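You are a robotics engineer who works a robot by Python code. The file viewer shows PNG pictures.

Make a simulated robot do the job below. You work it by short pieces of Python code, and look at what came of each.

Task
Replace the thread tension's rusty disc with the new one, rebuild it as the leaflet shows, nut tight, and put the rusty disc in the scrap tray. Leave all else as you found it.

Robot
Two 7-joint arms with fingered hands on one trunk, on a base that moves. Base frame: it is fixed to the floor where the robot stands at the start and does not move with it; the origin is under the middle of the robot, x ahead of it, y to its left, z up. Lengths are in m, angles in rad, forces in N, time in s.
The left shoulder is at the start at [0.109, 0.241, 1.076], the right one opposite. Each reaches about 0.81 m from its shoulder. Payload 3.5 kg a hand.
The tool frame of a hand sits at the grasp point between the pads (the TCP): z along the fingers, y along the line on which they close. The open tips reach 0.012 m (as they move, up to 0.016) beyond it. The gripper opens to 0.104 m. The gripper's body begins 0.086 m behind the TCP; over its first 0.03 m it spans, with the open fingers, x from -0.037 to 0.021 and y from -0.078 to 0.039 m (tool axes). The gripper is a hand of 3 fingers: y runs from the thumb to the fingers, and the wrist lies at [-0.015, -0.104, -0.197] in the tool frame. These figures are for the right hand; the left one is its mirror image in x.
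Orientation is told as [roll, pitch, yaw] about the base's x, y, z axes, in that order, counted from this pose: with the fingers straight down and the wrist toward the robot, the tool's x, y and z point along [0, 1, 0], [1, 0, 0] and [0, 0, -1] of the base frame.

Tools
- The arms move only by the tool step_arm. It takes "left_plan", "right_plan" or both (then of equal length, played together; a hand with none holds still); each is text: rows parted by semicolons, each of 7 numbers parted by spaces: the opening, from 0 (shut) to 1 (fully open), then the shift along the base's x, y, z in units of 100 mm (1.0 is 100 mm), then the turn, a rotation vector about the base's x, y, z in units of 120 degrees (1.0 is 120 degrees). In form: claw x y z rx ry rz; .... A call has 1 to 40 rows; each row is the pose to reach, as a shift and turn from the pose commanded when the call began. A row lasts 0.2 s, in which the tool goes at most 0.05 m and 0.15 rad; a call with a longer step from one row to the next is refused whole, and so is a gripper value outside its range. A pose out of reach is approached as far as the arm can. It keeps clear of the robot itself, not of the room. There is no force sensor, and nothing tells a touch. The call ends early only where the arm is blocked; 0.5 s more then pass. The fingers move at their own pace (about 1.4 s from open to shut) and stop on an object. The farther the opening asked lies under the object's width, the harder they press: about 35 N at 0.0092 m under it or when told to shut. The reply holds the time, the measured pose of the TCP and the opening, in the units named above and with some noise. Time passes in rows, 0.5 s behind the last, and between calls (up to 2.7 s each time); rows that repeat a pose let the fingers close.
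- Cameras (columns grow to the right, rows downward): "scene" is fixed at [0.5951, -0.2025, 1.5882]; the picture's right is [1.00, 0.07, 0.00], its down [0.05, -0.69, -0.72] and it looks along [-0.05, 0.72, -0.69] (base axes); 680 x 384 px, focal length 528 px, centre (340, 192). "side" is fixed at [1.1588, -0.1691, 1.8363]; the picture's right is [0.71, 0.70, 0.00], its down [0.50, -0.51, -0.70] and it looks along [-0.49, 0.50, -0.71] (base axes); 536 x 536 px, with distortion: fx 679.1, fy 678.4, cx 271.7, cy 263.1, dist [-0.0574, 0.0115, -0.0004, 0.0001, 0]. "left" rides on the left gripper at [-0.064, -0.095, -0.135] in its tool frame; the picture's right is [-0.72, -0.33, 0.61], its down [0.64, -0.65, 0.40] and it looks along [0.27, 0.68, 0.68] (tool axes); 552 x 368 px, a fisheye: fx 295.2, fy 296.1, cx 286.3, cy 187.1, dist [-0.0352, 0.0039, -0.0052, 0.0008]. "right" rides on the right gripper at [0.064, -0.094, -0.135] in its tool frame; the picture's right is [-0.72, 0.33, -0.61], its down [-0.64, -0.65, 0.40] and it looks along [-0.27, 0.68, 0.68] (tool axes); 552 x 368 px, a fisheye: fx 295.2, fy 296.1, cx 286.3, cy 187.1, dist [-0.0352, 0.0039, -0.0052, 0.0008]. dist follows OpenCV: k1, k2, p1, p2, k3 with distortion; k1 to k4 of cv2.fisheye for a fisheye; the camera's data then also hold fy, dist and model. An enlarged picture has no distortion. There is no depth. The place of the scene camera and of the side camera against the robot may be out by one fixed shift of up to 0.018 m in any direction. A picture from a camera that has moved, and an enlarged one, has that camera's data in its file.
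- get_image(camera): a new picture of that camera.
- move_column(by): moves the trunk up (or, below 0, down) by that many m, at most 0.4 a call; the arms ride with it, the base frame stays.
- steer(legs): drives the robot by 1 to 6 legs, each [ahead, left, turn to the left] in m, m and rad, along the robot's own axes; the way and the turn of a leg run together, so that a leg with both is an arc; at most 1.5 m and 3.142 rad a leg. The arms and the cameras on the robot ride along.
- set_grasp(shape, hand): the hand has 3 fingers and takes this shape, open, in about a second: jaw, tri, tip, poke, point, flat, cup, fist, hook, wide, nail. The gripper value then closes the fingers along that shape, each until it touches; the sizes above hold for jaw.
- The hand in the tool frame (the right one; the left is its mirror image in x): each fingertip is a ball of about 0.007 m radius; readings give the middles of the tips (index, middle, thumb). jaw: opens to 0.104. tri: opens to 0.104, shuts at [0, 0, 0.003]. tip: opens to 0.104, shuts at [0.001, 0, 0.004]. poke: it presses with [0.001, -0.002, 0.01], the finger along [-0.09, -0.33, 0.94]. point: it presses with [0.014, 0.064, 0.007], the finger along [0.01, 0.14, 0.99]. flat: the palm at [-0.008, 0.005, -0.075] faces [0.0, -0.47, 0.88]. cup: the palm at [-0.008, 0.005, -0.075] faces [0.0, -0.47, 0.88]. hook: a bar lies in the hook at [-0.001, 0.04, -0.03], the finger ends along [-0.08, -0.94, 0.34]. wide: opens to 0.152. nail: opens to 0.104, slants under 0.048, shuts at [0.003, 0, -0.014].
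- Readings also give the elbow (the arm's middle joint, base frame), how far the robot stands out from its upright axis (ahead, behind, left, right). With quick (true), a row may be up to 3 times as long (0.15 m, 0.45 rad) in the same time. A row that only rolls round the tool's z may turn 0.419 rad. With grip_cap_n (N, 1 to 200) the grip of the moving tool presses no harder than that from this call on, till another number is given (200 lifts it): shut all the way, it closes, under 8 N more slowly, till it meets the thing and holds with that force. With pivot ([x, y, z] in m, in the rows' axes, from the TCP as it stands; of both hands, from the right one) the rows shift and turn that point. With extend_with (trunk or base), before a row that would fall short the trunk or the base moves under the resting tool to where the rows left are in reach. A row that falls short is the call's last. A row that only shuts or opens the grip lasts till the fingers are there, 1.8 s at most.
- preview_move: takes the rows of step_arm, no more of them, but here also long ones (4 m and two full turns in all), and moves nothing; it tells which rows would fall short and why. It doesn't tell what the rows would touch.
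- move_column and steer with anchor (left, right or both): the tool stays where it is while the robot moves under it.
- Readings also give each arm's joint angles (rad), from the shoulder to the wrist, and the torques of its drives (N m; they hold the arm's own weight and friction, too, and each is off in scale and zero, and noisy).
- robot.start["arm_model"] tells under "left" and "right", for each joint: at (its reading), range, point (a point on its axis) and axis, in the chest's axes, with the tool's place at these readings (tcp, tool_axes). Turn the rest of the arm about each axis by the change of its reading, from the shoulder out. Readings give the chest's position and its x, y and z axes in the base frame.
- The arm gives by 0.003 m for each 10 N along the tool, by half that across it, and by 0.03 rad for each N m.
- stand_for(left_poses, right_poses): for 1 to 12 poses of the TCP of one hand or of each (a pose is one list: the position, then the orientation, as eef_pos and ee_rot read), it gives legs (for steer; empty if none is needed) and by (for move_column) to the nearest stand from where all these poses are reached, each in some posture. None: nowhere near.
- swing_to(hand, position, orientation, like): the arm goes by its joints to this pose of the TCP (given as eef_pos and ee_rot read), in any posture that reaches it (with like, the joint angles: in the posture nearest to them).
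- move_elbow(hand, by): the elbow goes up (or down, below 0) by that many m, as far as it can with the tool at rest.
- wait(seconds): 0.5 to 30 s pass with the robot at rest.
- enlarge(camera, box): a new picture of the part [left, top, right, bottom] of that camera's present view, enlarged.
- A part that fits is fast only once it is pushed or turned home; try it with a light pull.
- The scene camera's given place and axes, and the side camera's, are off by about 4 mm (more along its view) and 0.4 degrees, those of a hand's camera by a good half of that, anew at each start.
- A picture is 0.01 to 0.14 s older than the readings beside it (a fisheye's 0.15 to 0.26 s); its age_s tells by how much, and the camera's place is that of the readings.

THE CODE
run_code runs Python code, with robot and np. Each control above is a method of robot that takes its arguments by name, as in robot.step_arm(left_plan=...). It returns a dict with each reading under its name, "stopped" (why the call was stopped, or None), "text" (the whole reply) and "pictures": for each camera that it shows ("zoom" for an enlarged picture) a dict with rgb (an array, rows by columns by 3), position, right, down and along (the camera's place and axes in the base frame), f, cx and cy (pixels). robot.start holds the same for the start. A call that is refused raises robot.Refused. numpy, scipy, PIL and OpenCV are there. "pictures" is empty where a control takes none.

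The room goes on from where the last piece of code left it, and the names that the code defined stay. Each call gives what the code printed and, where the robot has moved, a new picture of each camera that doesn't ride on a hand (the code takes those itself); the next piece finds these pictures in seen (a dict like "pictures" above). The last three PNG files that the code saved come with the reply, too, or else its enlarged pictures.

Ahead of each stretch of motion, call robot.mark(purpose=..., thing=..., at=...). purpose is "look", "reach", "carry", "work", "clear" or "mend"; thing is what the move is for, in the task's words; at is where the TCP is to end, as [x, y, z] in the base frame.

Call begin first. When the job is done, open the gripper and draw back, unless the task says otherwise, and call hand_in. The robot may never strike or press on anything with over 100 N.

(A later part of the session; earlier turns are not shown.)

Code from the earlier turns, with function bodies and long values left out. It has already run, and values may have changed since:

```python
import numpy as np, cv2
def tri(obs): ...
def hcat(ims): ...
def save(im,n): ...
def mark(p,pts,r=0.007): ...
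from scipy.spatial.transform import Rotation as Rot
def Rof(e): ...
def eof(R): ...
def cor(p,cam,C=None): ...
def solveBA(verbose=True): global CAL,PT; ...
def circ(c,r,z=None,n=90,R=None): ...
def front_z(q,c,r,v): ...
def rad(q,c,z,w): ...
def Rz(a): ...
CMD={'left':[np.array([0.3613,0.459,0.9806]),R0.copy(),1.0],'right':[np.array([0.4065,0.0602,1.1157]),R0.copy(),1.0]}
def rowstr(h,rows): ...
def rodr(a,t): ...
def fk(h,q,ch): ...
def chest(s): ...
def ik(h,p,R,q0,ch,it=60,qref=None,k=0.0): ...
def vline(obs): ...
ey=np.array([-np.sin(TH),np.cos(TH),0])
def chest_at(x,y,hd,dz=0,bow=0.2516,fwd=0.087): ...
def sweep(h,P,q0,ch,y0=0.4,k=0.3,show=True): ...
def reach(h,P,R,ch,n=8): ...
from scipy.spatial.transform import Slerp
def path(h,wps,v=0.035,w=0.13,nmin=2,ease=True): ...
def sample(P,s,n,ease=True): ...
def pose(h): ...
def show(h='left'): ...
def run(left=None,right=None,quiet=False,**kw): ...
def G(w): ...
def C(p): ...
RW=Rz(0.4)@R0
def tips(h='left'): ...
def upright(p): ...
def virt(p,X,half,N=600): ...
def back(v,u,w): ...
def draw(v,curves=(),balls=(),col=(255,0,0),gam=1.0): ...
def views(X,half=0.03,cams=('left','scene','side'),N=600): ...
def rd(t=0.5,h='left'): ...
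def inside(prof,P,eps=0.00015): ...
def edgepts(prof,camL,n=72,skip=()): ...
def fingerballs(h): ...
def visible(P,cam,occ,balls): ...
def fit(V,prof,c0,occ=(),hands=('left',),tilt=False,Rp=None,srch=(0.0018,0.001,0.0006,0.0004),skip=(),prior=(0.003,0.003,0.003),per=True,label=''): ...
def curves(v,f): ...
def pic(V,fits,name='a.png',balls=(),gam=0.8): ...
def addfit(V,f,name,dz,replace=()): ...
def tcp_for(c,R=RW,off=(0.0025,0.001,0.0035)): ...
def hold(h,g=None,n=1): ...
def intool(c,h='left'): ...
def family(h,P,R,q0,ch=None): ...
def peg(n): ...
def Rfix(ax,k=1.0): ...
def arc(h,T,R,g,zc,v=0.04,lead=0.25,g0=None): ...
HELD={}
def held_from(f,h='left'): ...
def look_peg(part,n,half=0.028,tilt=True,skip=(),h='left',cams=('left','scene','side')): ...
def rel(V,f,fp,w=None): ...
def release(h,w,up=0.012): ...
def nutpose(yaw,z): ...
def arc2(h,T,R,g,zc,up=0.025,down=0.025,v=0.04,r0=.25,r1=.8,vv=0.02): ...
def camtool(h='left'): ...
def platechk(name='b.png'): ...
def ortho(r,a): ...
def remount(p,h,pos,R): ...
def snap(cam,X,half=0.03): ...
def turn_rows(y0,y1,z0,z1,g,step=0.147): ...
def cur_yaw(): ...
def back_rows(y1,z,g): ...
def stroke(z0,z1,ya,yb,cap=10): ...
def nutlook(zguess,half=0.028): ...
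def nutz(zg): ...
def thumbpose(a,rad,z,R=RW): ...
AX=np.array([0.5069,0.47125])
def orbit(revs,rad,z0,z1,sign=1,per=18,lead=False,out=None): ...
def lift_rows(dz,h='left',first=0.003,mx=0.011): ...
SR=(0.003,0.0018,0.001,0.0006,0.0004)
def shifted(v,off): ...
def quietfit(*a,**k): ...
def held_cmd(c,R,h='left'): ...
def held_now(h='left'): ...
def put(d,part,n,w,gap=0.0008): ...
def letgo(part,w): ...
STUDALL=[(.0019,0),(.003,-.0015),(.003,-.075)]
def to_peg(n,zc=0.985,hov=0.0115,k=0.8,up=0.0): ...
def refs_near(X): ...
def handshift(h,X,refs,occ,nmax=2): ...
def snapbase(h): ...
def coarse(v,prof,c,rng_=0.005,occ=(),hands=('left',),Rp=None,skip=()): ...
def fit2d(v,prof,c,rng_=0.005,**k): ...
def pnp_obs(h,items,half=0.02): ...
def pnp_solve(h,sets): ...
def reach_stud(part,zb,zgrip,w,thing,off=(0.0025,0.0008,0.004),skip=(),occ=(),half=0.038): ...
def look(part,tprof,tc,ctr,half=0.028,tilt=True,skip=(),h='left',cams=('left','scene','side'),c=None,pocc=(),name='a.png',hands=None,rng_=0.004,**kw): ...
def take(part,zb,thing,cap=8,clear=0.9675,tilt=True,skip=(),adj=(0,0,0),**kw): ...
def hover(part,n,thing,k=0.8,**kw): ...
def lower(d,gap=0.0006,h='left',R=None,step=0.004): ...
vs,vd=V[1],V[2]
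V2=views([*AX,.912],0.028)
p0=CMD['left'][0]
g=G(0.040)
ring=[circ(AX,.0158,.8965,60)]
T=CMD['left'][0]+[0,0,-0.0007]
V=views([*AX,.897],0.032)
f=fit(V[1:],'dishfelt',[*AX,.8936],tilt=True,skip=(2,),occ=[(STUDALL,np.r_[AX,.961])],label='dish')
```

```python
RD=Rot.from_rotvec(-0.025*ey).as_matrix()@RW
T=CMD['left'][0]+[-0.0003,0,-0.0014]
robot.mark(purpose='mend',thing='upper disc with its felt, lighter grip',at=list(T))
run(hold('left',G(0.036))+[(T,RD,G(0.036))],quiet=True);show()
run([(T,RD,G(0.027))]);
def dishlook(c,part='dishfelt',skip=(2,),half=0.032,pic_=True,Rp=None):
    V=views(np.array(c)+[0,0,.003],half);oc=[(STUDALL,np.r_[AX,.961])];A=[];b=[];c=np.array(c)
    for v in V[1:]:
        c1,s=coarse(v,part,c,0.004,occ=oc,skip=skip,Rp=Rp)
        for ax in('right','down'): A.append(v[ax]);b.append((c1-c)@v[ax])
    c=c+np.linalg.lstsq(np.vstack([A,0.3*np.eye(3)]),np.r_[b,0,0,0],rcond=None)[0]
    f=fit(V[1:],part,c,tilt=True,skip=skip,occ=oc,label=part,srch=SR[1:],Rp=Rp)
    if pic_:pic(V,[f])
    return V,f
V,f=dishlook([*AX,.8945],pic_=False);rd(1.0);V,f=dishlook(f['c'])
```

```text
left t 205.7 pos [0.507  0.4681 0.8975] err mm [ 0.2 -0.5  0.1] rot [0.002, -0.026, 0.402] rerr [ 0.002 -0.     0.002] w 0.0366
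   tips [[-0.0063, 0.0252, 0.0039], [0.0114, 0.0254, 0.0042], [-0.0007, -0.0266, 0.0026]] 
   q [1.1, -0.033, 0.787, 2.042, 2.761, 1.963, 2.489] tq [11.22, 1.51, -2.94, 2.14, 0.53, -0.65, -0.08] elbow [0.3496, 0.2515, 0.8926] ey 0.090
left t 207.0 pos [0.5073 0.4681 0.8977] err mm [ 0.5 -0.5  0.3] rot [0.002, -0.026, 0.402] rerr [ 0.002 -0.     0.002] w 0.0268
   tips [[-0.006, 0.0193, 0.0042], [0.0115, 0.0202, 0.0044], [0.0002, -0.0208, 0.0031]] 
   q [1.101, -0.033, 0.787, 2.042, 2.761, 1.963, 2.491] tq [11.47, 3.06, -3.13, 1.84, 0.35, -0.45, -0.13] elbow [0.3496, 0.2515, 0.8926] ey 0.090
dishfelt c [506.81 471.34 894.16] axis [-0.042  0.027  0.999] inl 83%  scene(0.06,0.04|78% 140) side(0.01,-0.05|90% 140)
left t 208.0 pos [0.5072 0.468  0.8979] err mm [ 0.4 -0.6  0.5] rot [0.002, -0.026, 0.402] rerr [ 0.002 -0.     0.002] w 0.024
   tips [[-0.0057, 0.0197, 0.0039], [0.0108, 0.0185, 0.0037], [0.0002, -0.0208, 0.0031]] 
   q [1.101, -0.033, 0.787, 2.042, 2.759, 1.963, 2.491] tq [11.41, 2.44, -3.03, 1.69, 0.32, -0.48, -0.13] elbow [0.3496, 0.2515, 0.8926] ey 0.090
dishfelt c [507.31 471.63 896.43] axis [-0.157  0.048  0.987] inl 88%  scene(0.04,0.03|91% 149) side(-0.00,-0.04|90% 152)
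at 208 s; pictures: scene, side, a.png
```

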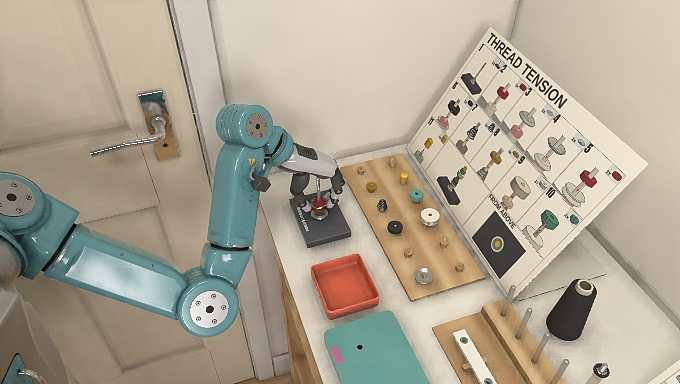

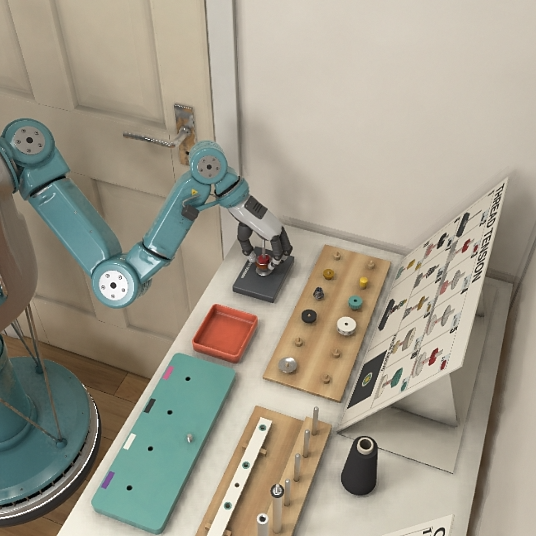

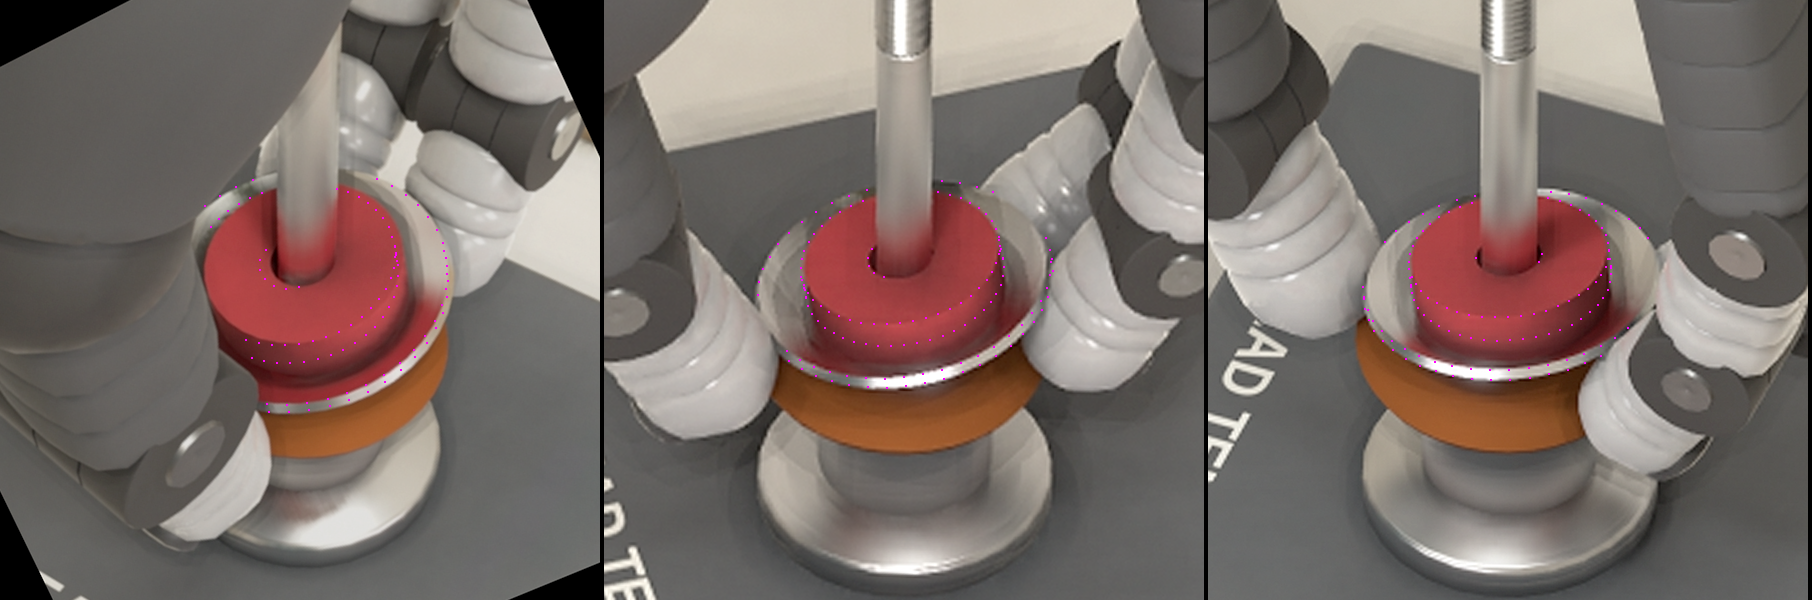

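```python
held_cmd(f['c'],f['R'])
def carry_rows(c_list,R_list,g,h='left'): return [(np.array(c)-R@HELD[h][0],R,g) for c,R in zip(c_list,R_list)]
ax=f['R'][:,2];g=CMD['left'][2];zs_=np.array([.002,.005,.009,.014,.020,.026])
cs=[np.r_[f['c'][:2]+(AX-f['c'][:2])*min(1,z/.01),f['c'][2]+z] for z in zs_];Rs=[Rfix(ax,0.6*min(1,z/.02))@RD for z in zs_]
l=carry_rows(cs,Rs,g);robot.mark(purpose='carry',thing='upper disc with its felt up the stud',at=list(l[-1][0]+[0,0,.045]))
run(l);c,Rr=held_now();V,f=dishlook(c,Rp=Rr);held_cmd(f['c'],f['R'])
```

```text
in tool [2.58 1.57 1.01] [ 0.105 -0.101 -0.989]
left t 209.9 pos [0.5063 0.469  0.9228] err mm [-0.2  0.8 -0.6] rot [0.061, 0.047, 0.403] rerr [-0.001 -0.004  0.002] w 0.0226
   tips [[-0.005, 0.0177, 0.0043], [0.011, 0.0177, 0.0034], [0.0002, -0.0208, 0.0031]] 
   q [1.21, -0.031, 0.744, 1.976, 2.585, 2.007, 2.421] tq [12.2, 1.7, -3.49, 1.67, 0.5, -0.57, -0.02] elbow [0.3676, 0.2499, 0.9176] ey 0.081
dishfelt c [507.39 471.38 922.18] axis [-0.166  0.05   0.985] inl 90%  scene(0.00,0.08|99% 142) side(0.03,-0.08|89% 148)
  in tool [2.49 2.09 1.23] [ 0.172 -0.183 -0.968]
at 210 s; pictures: scene, side, a.png
```

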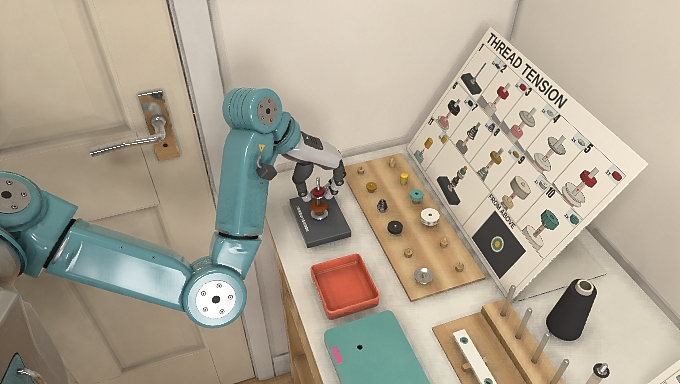

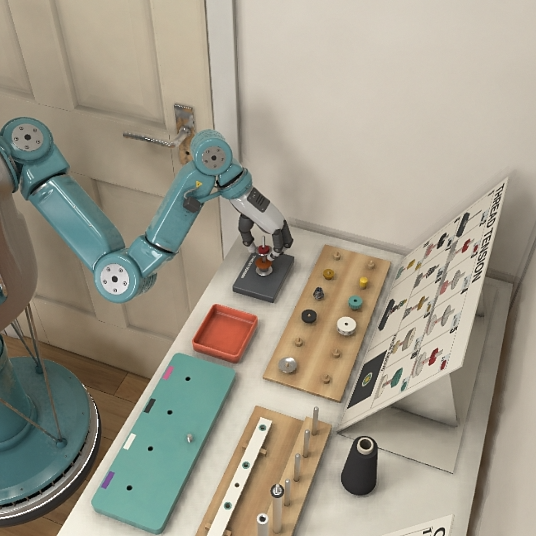

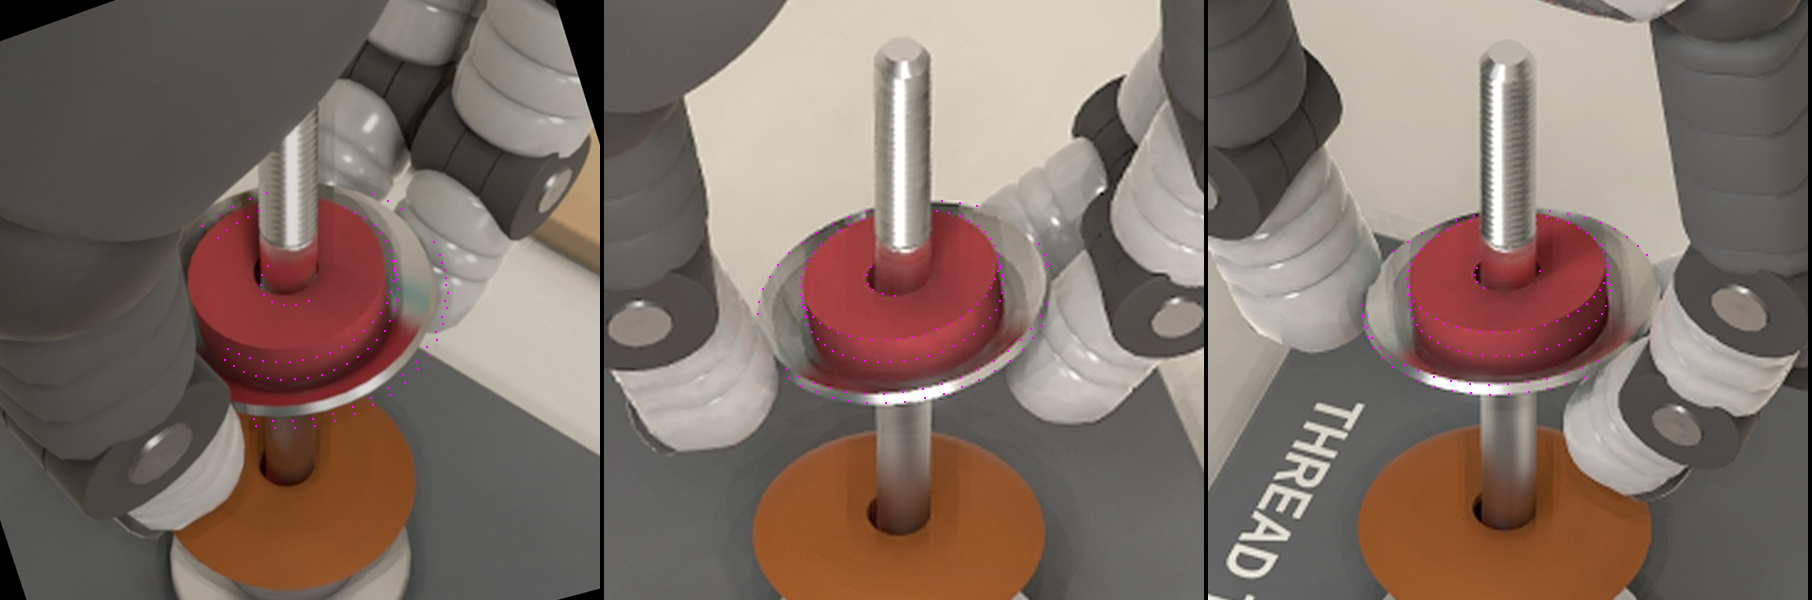

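```python
ax=f['R'][:,2];c=f['c'].copy();R1=CMD['left'][1];R2=Rfix(ax).T@RW
sl=Slerp([0,1],Rot.from_matrix(np.array([R1,R2])));cc=np.r_[AX,c[2]]
robot.mark(purpose='mend',thing='square the upper disc in the fingers',at=list(CMD['left'][0]))
l=carry_rows([cc]*4,[sl(t).as_matrix() for t in(.25,.55,.85,1)],g)
run(l,grip_cap_n=1);V,f=dishlook(cc,Rp=f['R']);held_cmd(f['c'],f['R'])
```

```text
left t 211.2 pos [0.5054 0.4679 0.9217] err mm [-0.3 -0.3 -1.7] rot [-0.112, -0.137, 0.411] rerr [ 0.001 -0.004  0.003] w 0.0252
   tips [[-0.006, 0.0199, 0.0044], [0.0113, 0.0193, 0.0041], [0.0002, -0.0208, 0.0031]] 
   q [1.159, -0.033, 0.869, 2.108, 2.861, 2.0, 2.489] tq [11.91, 2.9, -3.6, 0.96, 0.45, -0.49, -0.14] elbow [0.3584, 0.2537, 0.9042] ey 0.089
dishfelt c [507.6  471.35 922.73] axis [-0.199  0.032  0.98 ] inl 73%  scene(0.02,0.04|76% 138) side(0.03,-0.04|76% 134)
  in tool [2.26 2.84 0.8 ] [-0.003 -0.038 -0.999]
at 211 s; pictures: scene, side, a.png
```

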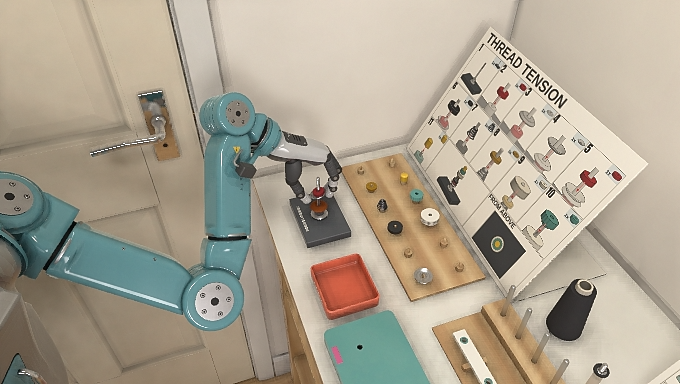

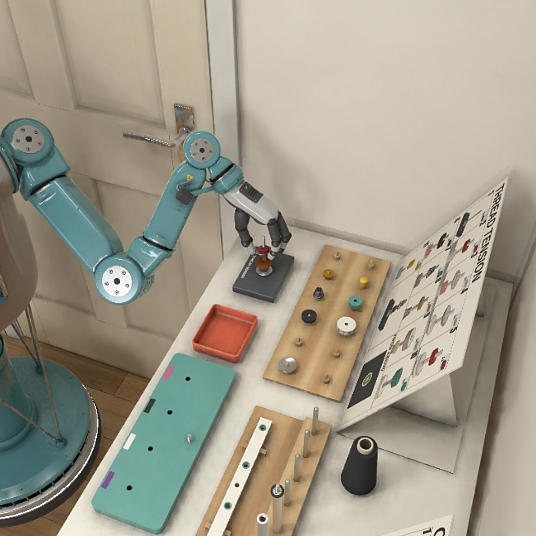

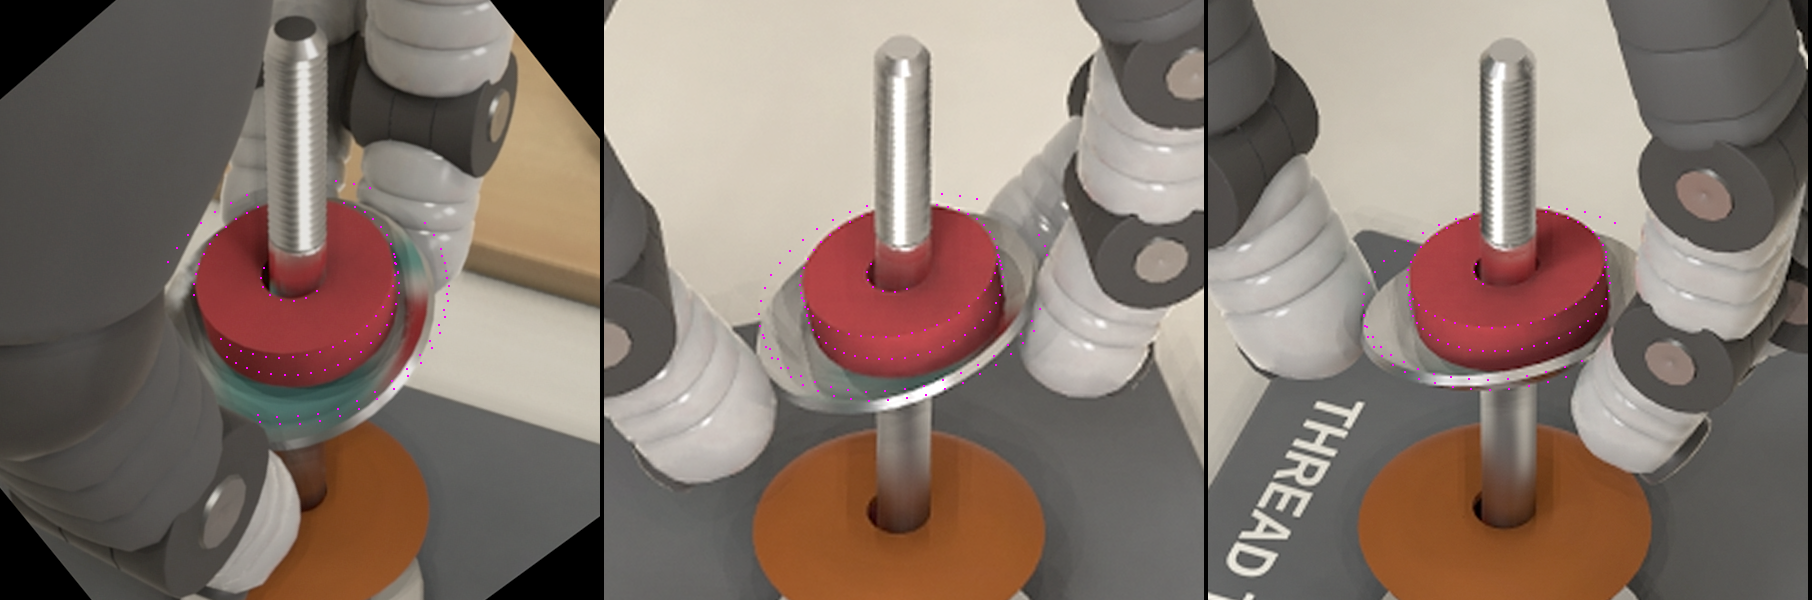

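```python
def rimfit(V,c,Rp,occ=(),label='rim',part='dish',**k):
    best=None
    for dz in(-.0015,0,.0015):
        for w in([0,0],[.08,0],[-.08,0],[0,.08],[0,-.08]):
            f=quietfit(V,part,np.array(c)+[0,0,dz],Rp=Rp@Rot.from_rotvec([*w,0]).as_matrix(),tilt=True,occ=occ,per=False,srch=(.001,.0006,.0004),**k)
            s=np.mean([coarse(v,part,f['c'],0.00001,occ=occ,Rp=f['R'],**k)[1] for v in V])
            if best is None or s>best[0]:best=(s,f)
    f=best[1];print(label,'c',np.round(f['c']*1e3,2),'axis',np.round(f['R'][:,2],3),'score %.2f'%best[0]);return f
def pairlook(c,Rp,half=0.032,name='a.png',Rf=None):
    V=views(np.array(c)+[0,0,.003],half);oc=[(STUDALL,np.r_[AX,.961])]
    ff=rimfit(V[1:],np.array(c)+[0,0,.001],Rp if Rf is None else Rf,oc,'felt','felt',skip=(2,))
    fd=rimfit(V[1:],c,Rp,oc+[('felt',ff['c'])],'disc');pic(V,[ff,fd],name);return V,fd,ff
V,fd,ff=pairlook(f['c']-[0,0,.0008],Rfix(np.array([-.31,.1,.94])).T,name='b.png',Rf=f['R']);held_cmd(fd['c'],fd['R'])
R1=CMD['left'][1];R2=Rfix(fd['R'][:,2],0.9)@R1;sl=Slerp([0,1],Rot.from_matrix(np.array([R1,R2])));cc=np.r_[AX,fd['c'][2]]
l=carry_rows([cc+[0,0,.004*t] for t in(.2,.4,.6,.8,1)],[sl(t).as_matrix() for t in(.18,.42,.68,.9,1)],g)
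run(l);c,Rr=held_now();V,fd,ff=pairlook(c,Rr);held_cmd(fd['c'],fd['R'])
rd(2.0);V,fd,ff=pairlook(fd['c'],fd['R']);held_cmd(fd['c'],fd['R'])
```

```text
felt c [507.48 471.44 923.37] axis [-0.189  0.031  0.982] score 1.83
disc c [507.25 471.62 920.46] axis [-0.339  0.064  0.939] score 1.85
  in tool [2.88 2.33 2.96] [ 0.084 -0.159 -0.984]
left t 212.7 pos [0.5057 0.4675 0.9273] err mm [-0.6 -0.2 -0.2] rot [0.058, 0.127, 0.408] rerr [-0.005  0.001  0.002] w 0.026
   tips [[-0.0063, 0.0212, 0.0035], [0.0113, 0.0193, 0.0041], [0.0002, -0.0208, 0.0031]] 
   q [1.302, -0.054, 0.784, 1.901, 2.449, 2.012, 2.358] tq [13.95, 1.63, -3.57, 1.27, 0.42, -0.4, 0.0] elbow [0.3799, 0.2414, 0.942] ey 0.069
felt c [506.81 470.45 923.34] axis [0.005 0.086 0.996] score 0.96
disc c [505.72 471.8  921.11] axis [-0.08   0.047  0.996] score 0.92
  in tool [3.64 1.89 6.45] [ 0.135 -0.178 -0.975]
left t 214.8 pos [0.5071 0.4677 0.9281] err mm [0.8 0.  0.6] rot [0.058, 0.126, 0.408] rerr [-0.004 -0.     0.002] w 0.026
   tips [[-0.0063, 0.0212, 0.0035], [0.0108, 0.0216, 0.0036], [0.0002, -0.0208, 0.0031]] 
   q [1.304, -0.054, 0.784, 1.901, 2.449, 2.012, 2.358] tq [13.35, 1.65, -3.99, 1.35, 0.39, -0.48, -0.07] elbow [0.3799, 0.2414, 0.942] ey 0.069
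felt c [507.42 471.57 920.5 ] axis [-0.164 -0.08   0.983] score 1.77
disc c [505.1  471.44 919.13] axis [-0.063  0.162  0.985] score 1.10
  in tool [3.42 1.43 8.49] [ 0.234 -0.117 -0.965]
at 215 s; pictures: scene, side, b.png, a.png
```

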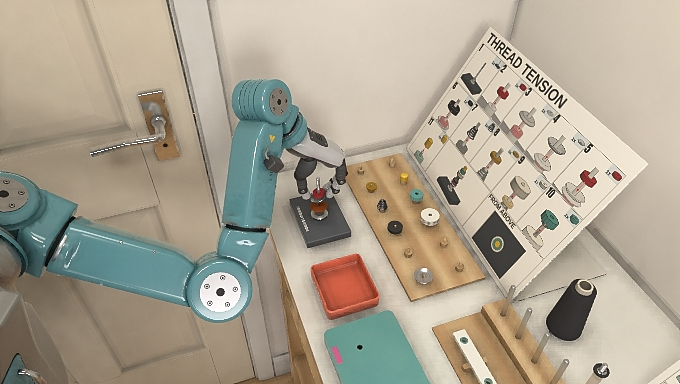

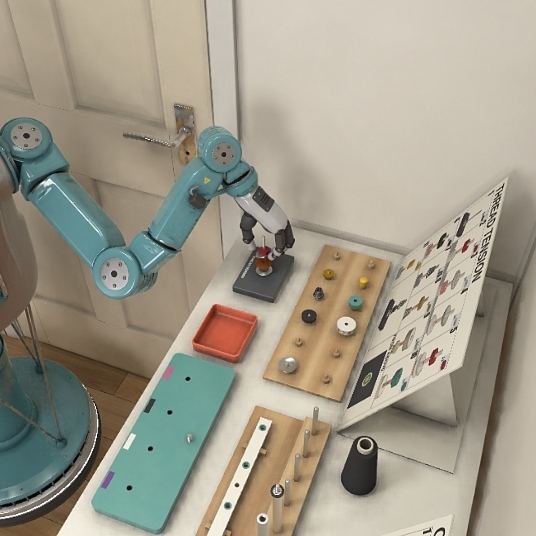

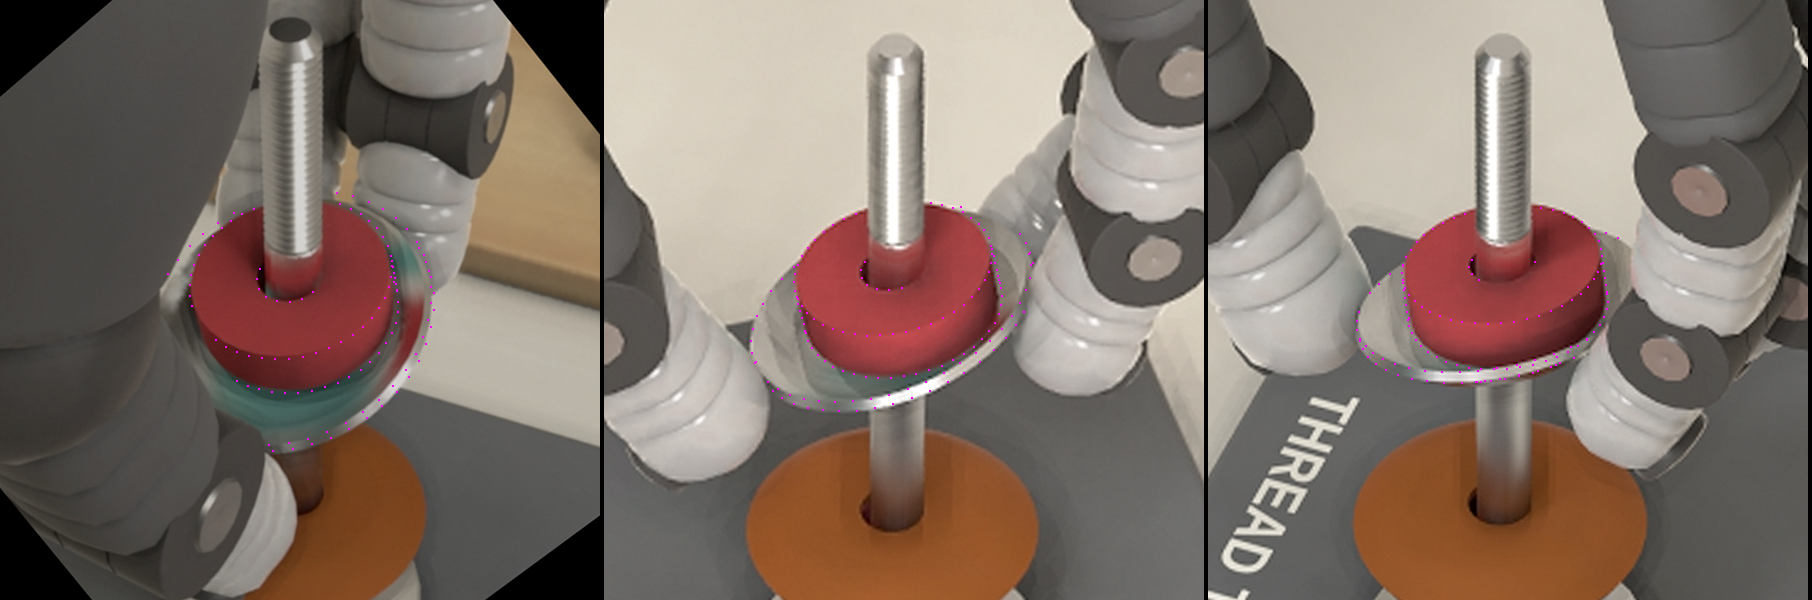

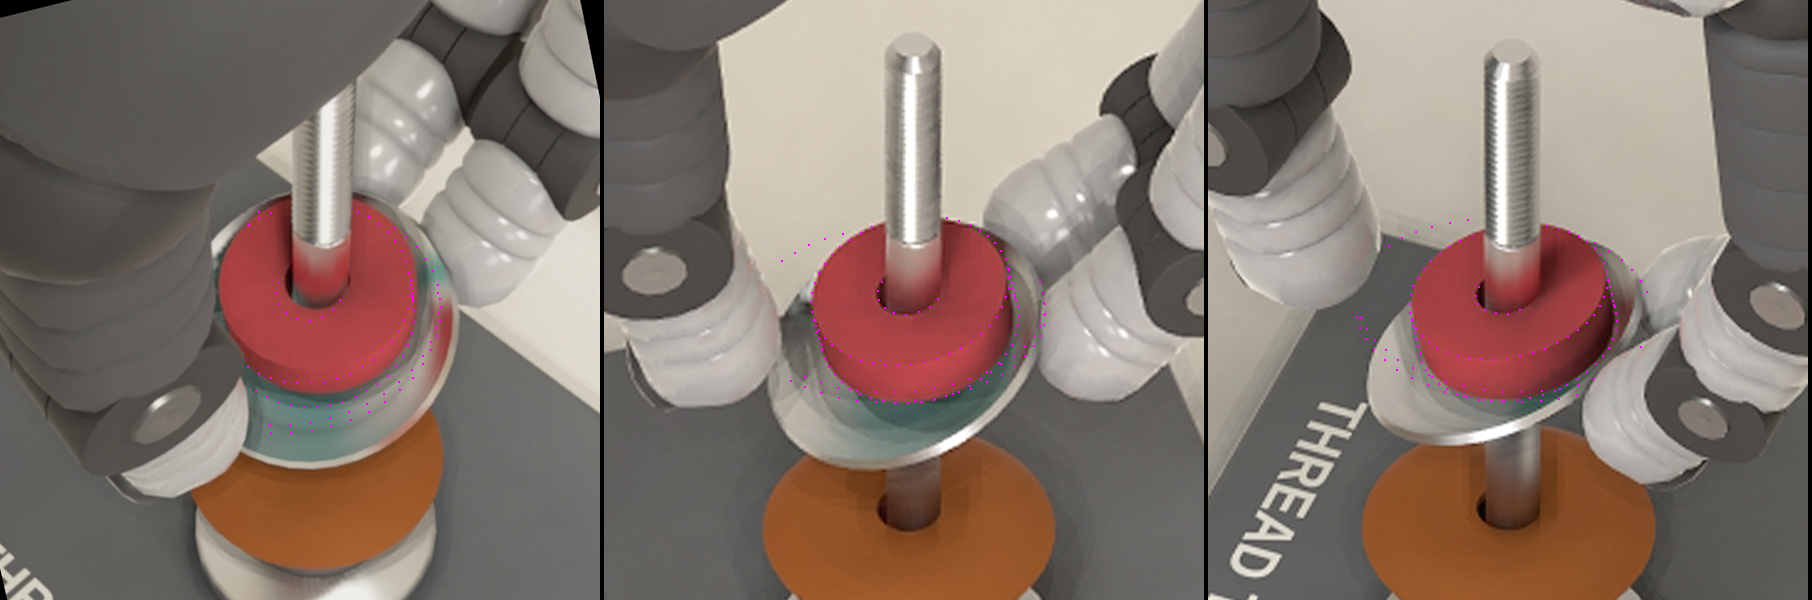

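```python
TG=tcp_for([*AX,0.8934],RD,(0.0025,0.0008,0.004))
robot.mark(purpose='mend',thing='upper disc back down on the stack',at=list(TG))
p0,R1,g=CMD['left'];sl=Slerp([0,1],Rot.from_matrix(np.array([R1,RD])))
mid=TG+[0,0,0.011]
rows=[(p0+(mid-p0)*t,sl(t).as_matrix(),g) for t in(.2,.5,.8,1)]+[(mid,RD,G(0.037))]+[(TG+[0,0,z],RD,G(0.037)) for z in(.006,.002,0)]
run(rows,quiet=True,grip_cap_n=8);rd()
V,fd,ff=pairlook([*AX,.8936],np.eye(3),half=0.036)
save(hcat([draw(v,[curves(v,fd)],tips(),col=(255,0,255)) for v in V]),'a.png')
```

```text
left t 217.6 pos [0.5046 0.4694 0.8973] err mm [-2.4  0.8 -0.1] rot [0.0, -0.025, 0.404] rerr [-0.    -0.     0.004] w 0.0356
   tips [[-0.0055, 0.0263, 0.0042], [0.0112, 0.0253, 0.0044], [-0.0002, -0.026, 0.0033]] 
   q [1.103, -0.037, 0.792, 2.04, 2.756, 1.96, 2.485] tq [12.1, 1.97, -3.06, 1.62, 0.51, -0.61, -0.08] elbow [0.3491, 0.2505, 0.8936] ey 0.089
felt c [507.11 471.25 894.23] axis [-0.015  0.028  0.999] score 1.79
disc c [506.92 471.72 892.94] axis [-0.012  0.023  1.   ] score 1.85
at 218 s; pictures: scene, side, a.png
```

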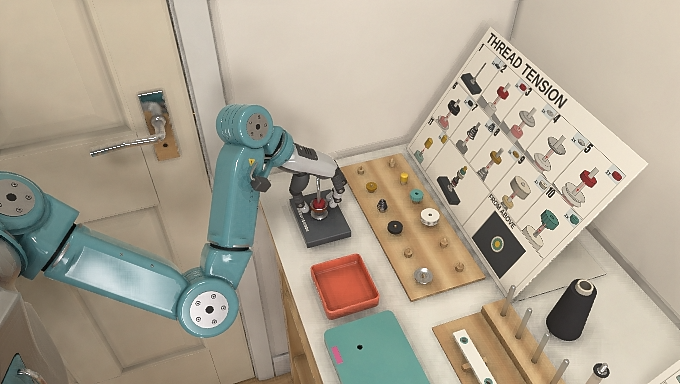

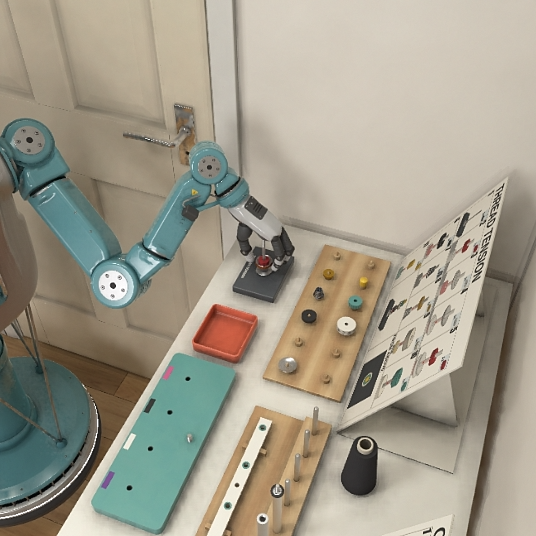

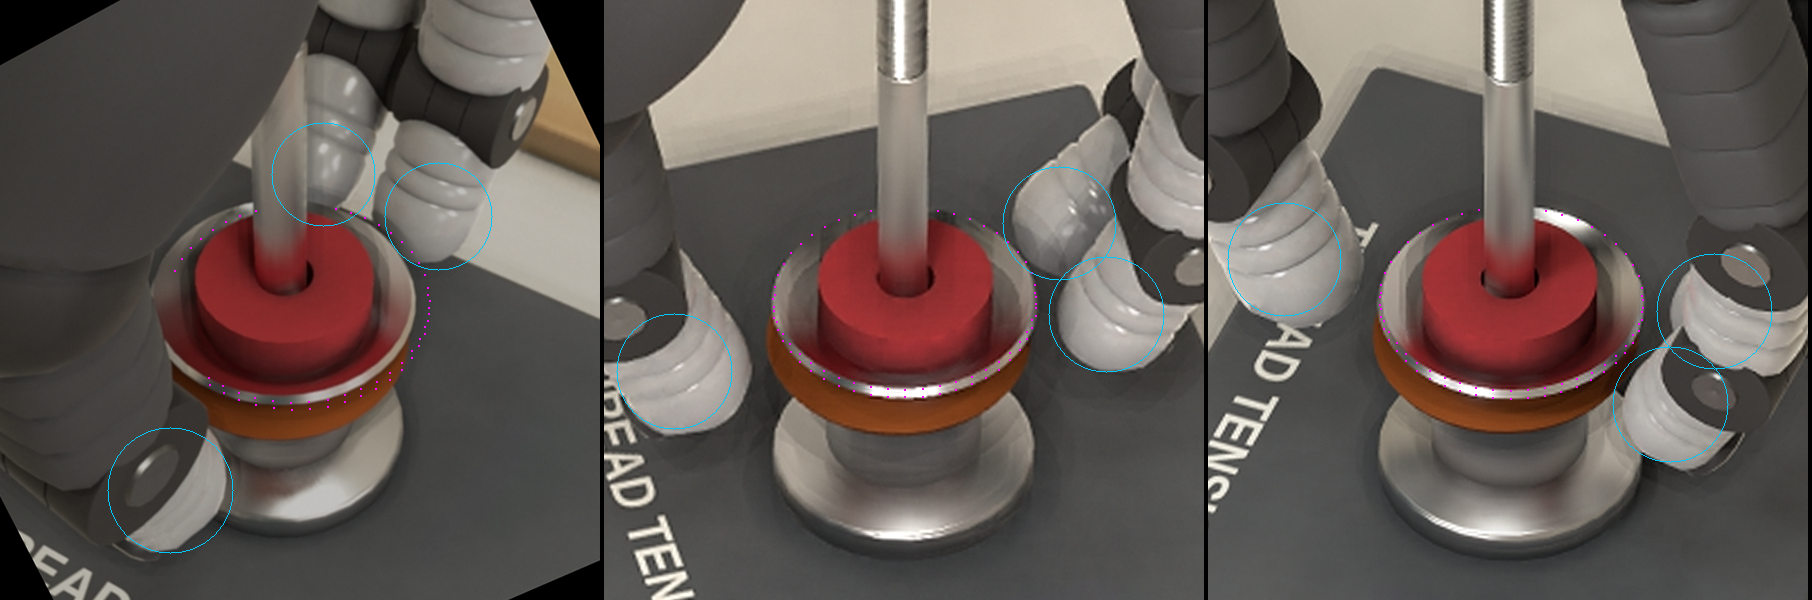

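```python
t=fit2d(V[0],'felt',ff['c'],0.004,occ=[(STUDALL,np.r_[AX,.961])],skip=(2,));e=t['c']-ff['c'];vl=shifted(V[0],(e@V[0]['right'],e@V[0]['down']));vs,vd=V[1:]
for nm,obs in[('index',[(vs,1112-604,315),(vd,1677-1208,411),(vl,429,210)]),('middle',[(vs,1067-604,221),(vl,316,165)]),('thumb',[(vs,688-604,371),(vd,1300-1208,264)])]:
    X,res=tri(obs);print(nm,'radial %.1f z %.1f'%(1e3*np.linalg.norm(X[:2]-AX),1e3*X[2]),res,'in cmd tool',np.round(CMD['left'][1].T@(X-CMD['left'][0])*1e3,1))
```

```text
index radial 25.3 z 893.5 [0.0003 0.0002 0.0002] in cmd tool [-4.1 25.2  4.5]
middle radial 25.2 z 894.2 [0.0002 0.0002] in cmd tool [12.2 24.1  3.8]
thumb radial 27.0 z 892.5 [0.0002 0.0002] in cmd tool [  2.  -26.2   4.2]
at 218 s; pictures: none, as the robot has not moved
```

```python
robot.mark(purpose='reach',thing='upper disc with its felt',at=list(TG+[0,0,.006]))
run([(TG,RD,G(0.026)),(TG+[0,0,.002],RD,G(0.022)),(TG+[0,0,.004],RD,G(0.018)),(TG+[0,0,.006],RD,G(0.018)),(TG+[0,0,.009],RD,G(0.018))],grip_cap_n=6)
V=views([*AX,.905],0.034);save(hcat([draw(v,[],[]) for v in V]),'b.png')
rd(1.0)
V=views([*AX,.905],0.034);save(hcat([draw(v,[],[]) for v in V]),'a.png')
```

```text
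left t 219.3 pos [0.5062 0.4685 0.9074] err mm [-0.8 -0.1  1. ] rot [0.0, -0.025, 0.406] rerr [-0.    -0.     0.006] w 0.0274
   tips [[-0.0059, 0.0199, 0.0039], [0.0104, 0.0202, 0.0035], [0.0004, -0.0188, 0.0017]] 
   q [1.127, -0.028, 0.782, 2.039, 2.74, 1.981, 2.482] tq [11.83, 3.02, -3.15, 1.61, 0.42, -0.63, -0.07] elbow [0.351, 0.2544, 0.898] ey 0.092
left t 220.3 pos [0.5063 0.4685 0.9073] err mm [-0.7 -0.1  0.9] rot [0.0, -0.025, 0.406] rerr [-0.    -0.     0.006] w 0.0232
   tips [[-0.006, 0.018, 0.0036], [0.0119, 0.0188, 0.0042], [0.0001, -0.0185, 0.003]] 
   q [1.127, -0.028, 0.782, 2.039, 2.74, 1.981, 2.482] tq [11.76, 2.24, -3.02, 1.7, 0.4, -0.53, -0.08] elbow [0.351, 0.2544, 0.898] ey 0.092
at 220 s; pictures: scene, side, b.png, a.png
```

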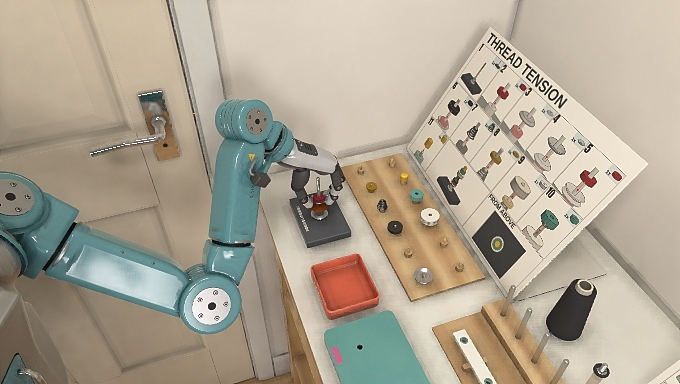

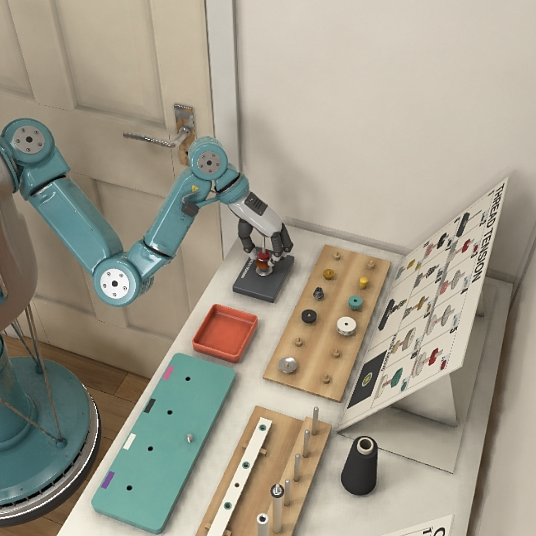

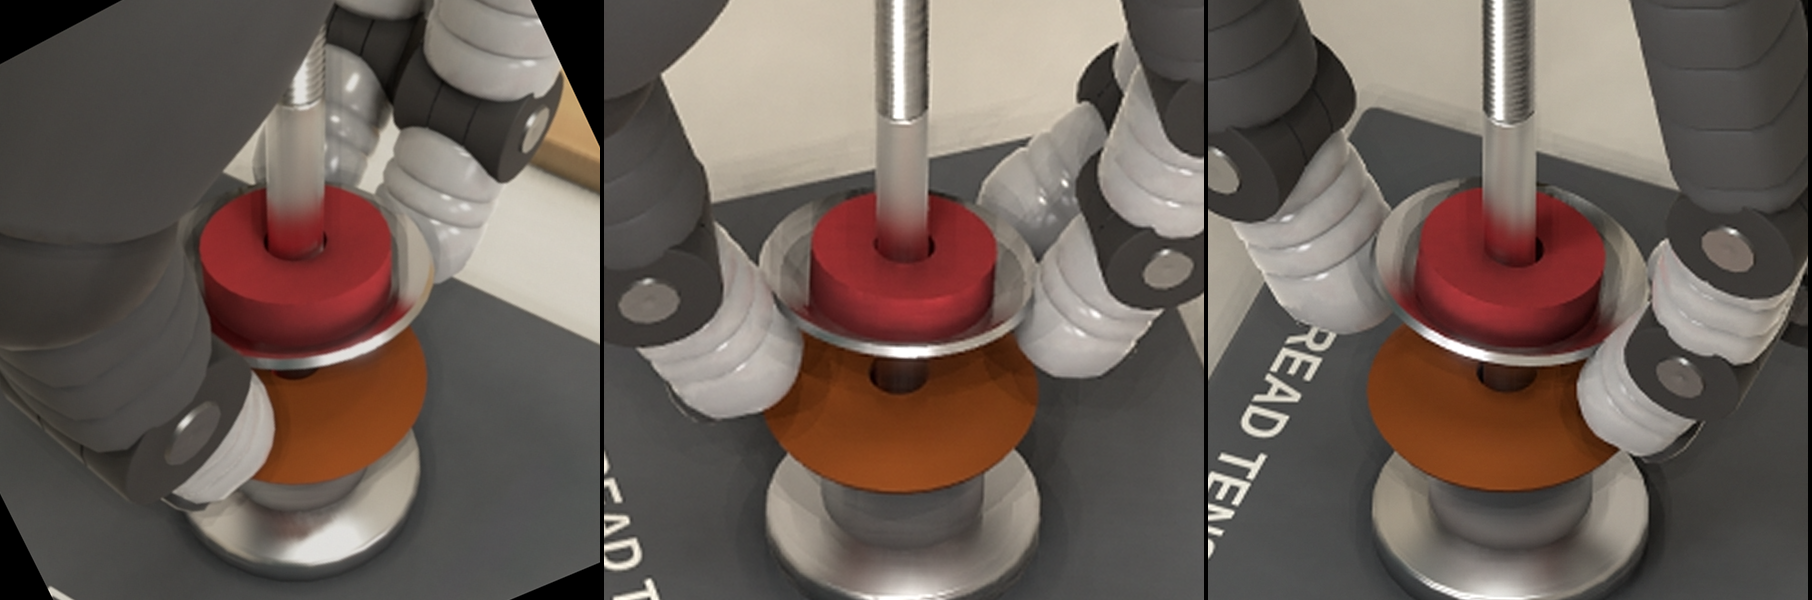

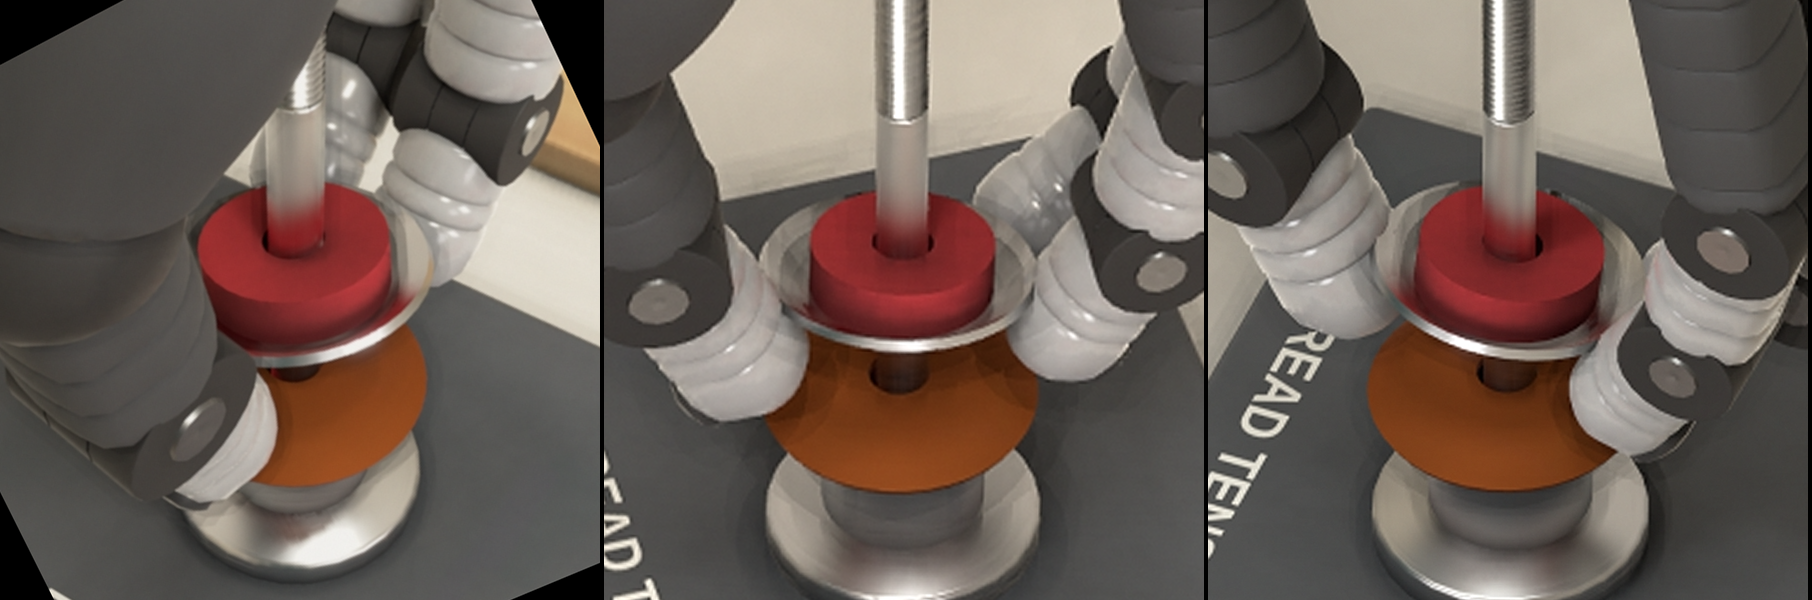

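```python
V,fd,ff=pairlook([*AX,.905],np.eye(3));held_cmd(fd['c'],fd['R'])
g=CMD['left'][2];l=lift_rows(0.04,first=0.003,mx=0.009)
robot.mark(purpose='carry',thing='upper disc with its felt up the stud',at=list(l[-1][0]+[0,0,.022]))
run(l);c,Rr=held_now();V,fd,ff=pairlook(c,Rr);held_cmd(fd['c'],fd['R'])
```

```text
felt c [506.79 470.79 907.61] axis [-0.006  0.192  0.981] score 1.86
disc c [506.21 471.33 905.52] axis [0.024 0.164 0.986] score 1.34
  in tool [2.84 0.27 0.87] [ 0.142  0.11  -0.984]
left t 222.0 pos [0.5076 0.4687 0.9468] err mm [0.6 0.1 0.4] rot [-0.001, -0.025, 0.406] rerr [-0.001 -0.001  0.006] w 0.0143
   tips [[-0.0051, 0.0129, 0.0039], [0.0109, 0.0142, 0.0042], [-0.0004, -0.013, 0.0028]] 
   q [1.302, -0.059, 0.808, 2.012, 2.569, 2.007, 2.367] tq [12.27, 1.15, -4.19, 1.21, 0.43, -0.59, -0.05] elbow [0.3811, 0.2424, 0.9437] ey 0.069
felt c [505.61 470.88 948.24] axis [0.048 0.237 0.97 ] score 1.10
disc c [505.17 470.94 944.42] axis [0.057 0.082 0.995] score 0.47
  in tool [ 2.89 -0.86  1.94] [ 0.053  0.109 -0.993]
at 222 s; pictures: scene, side, a.png
```

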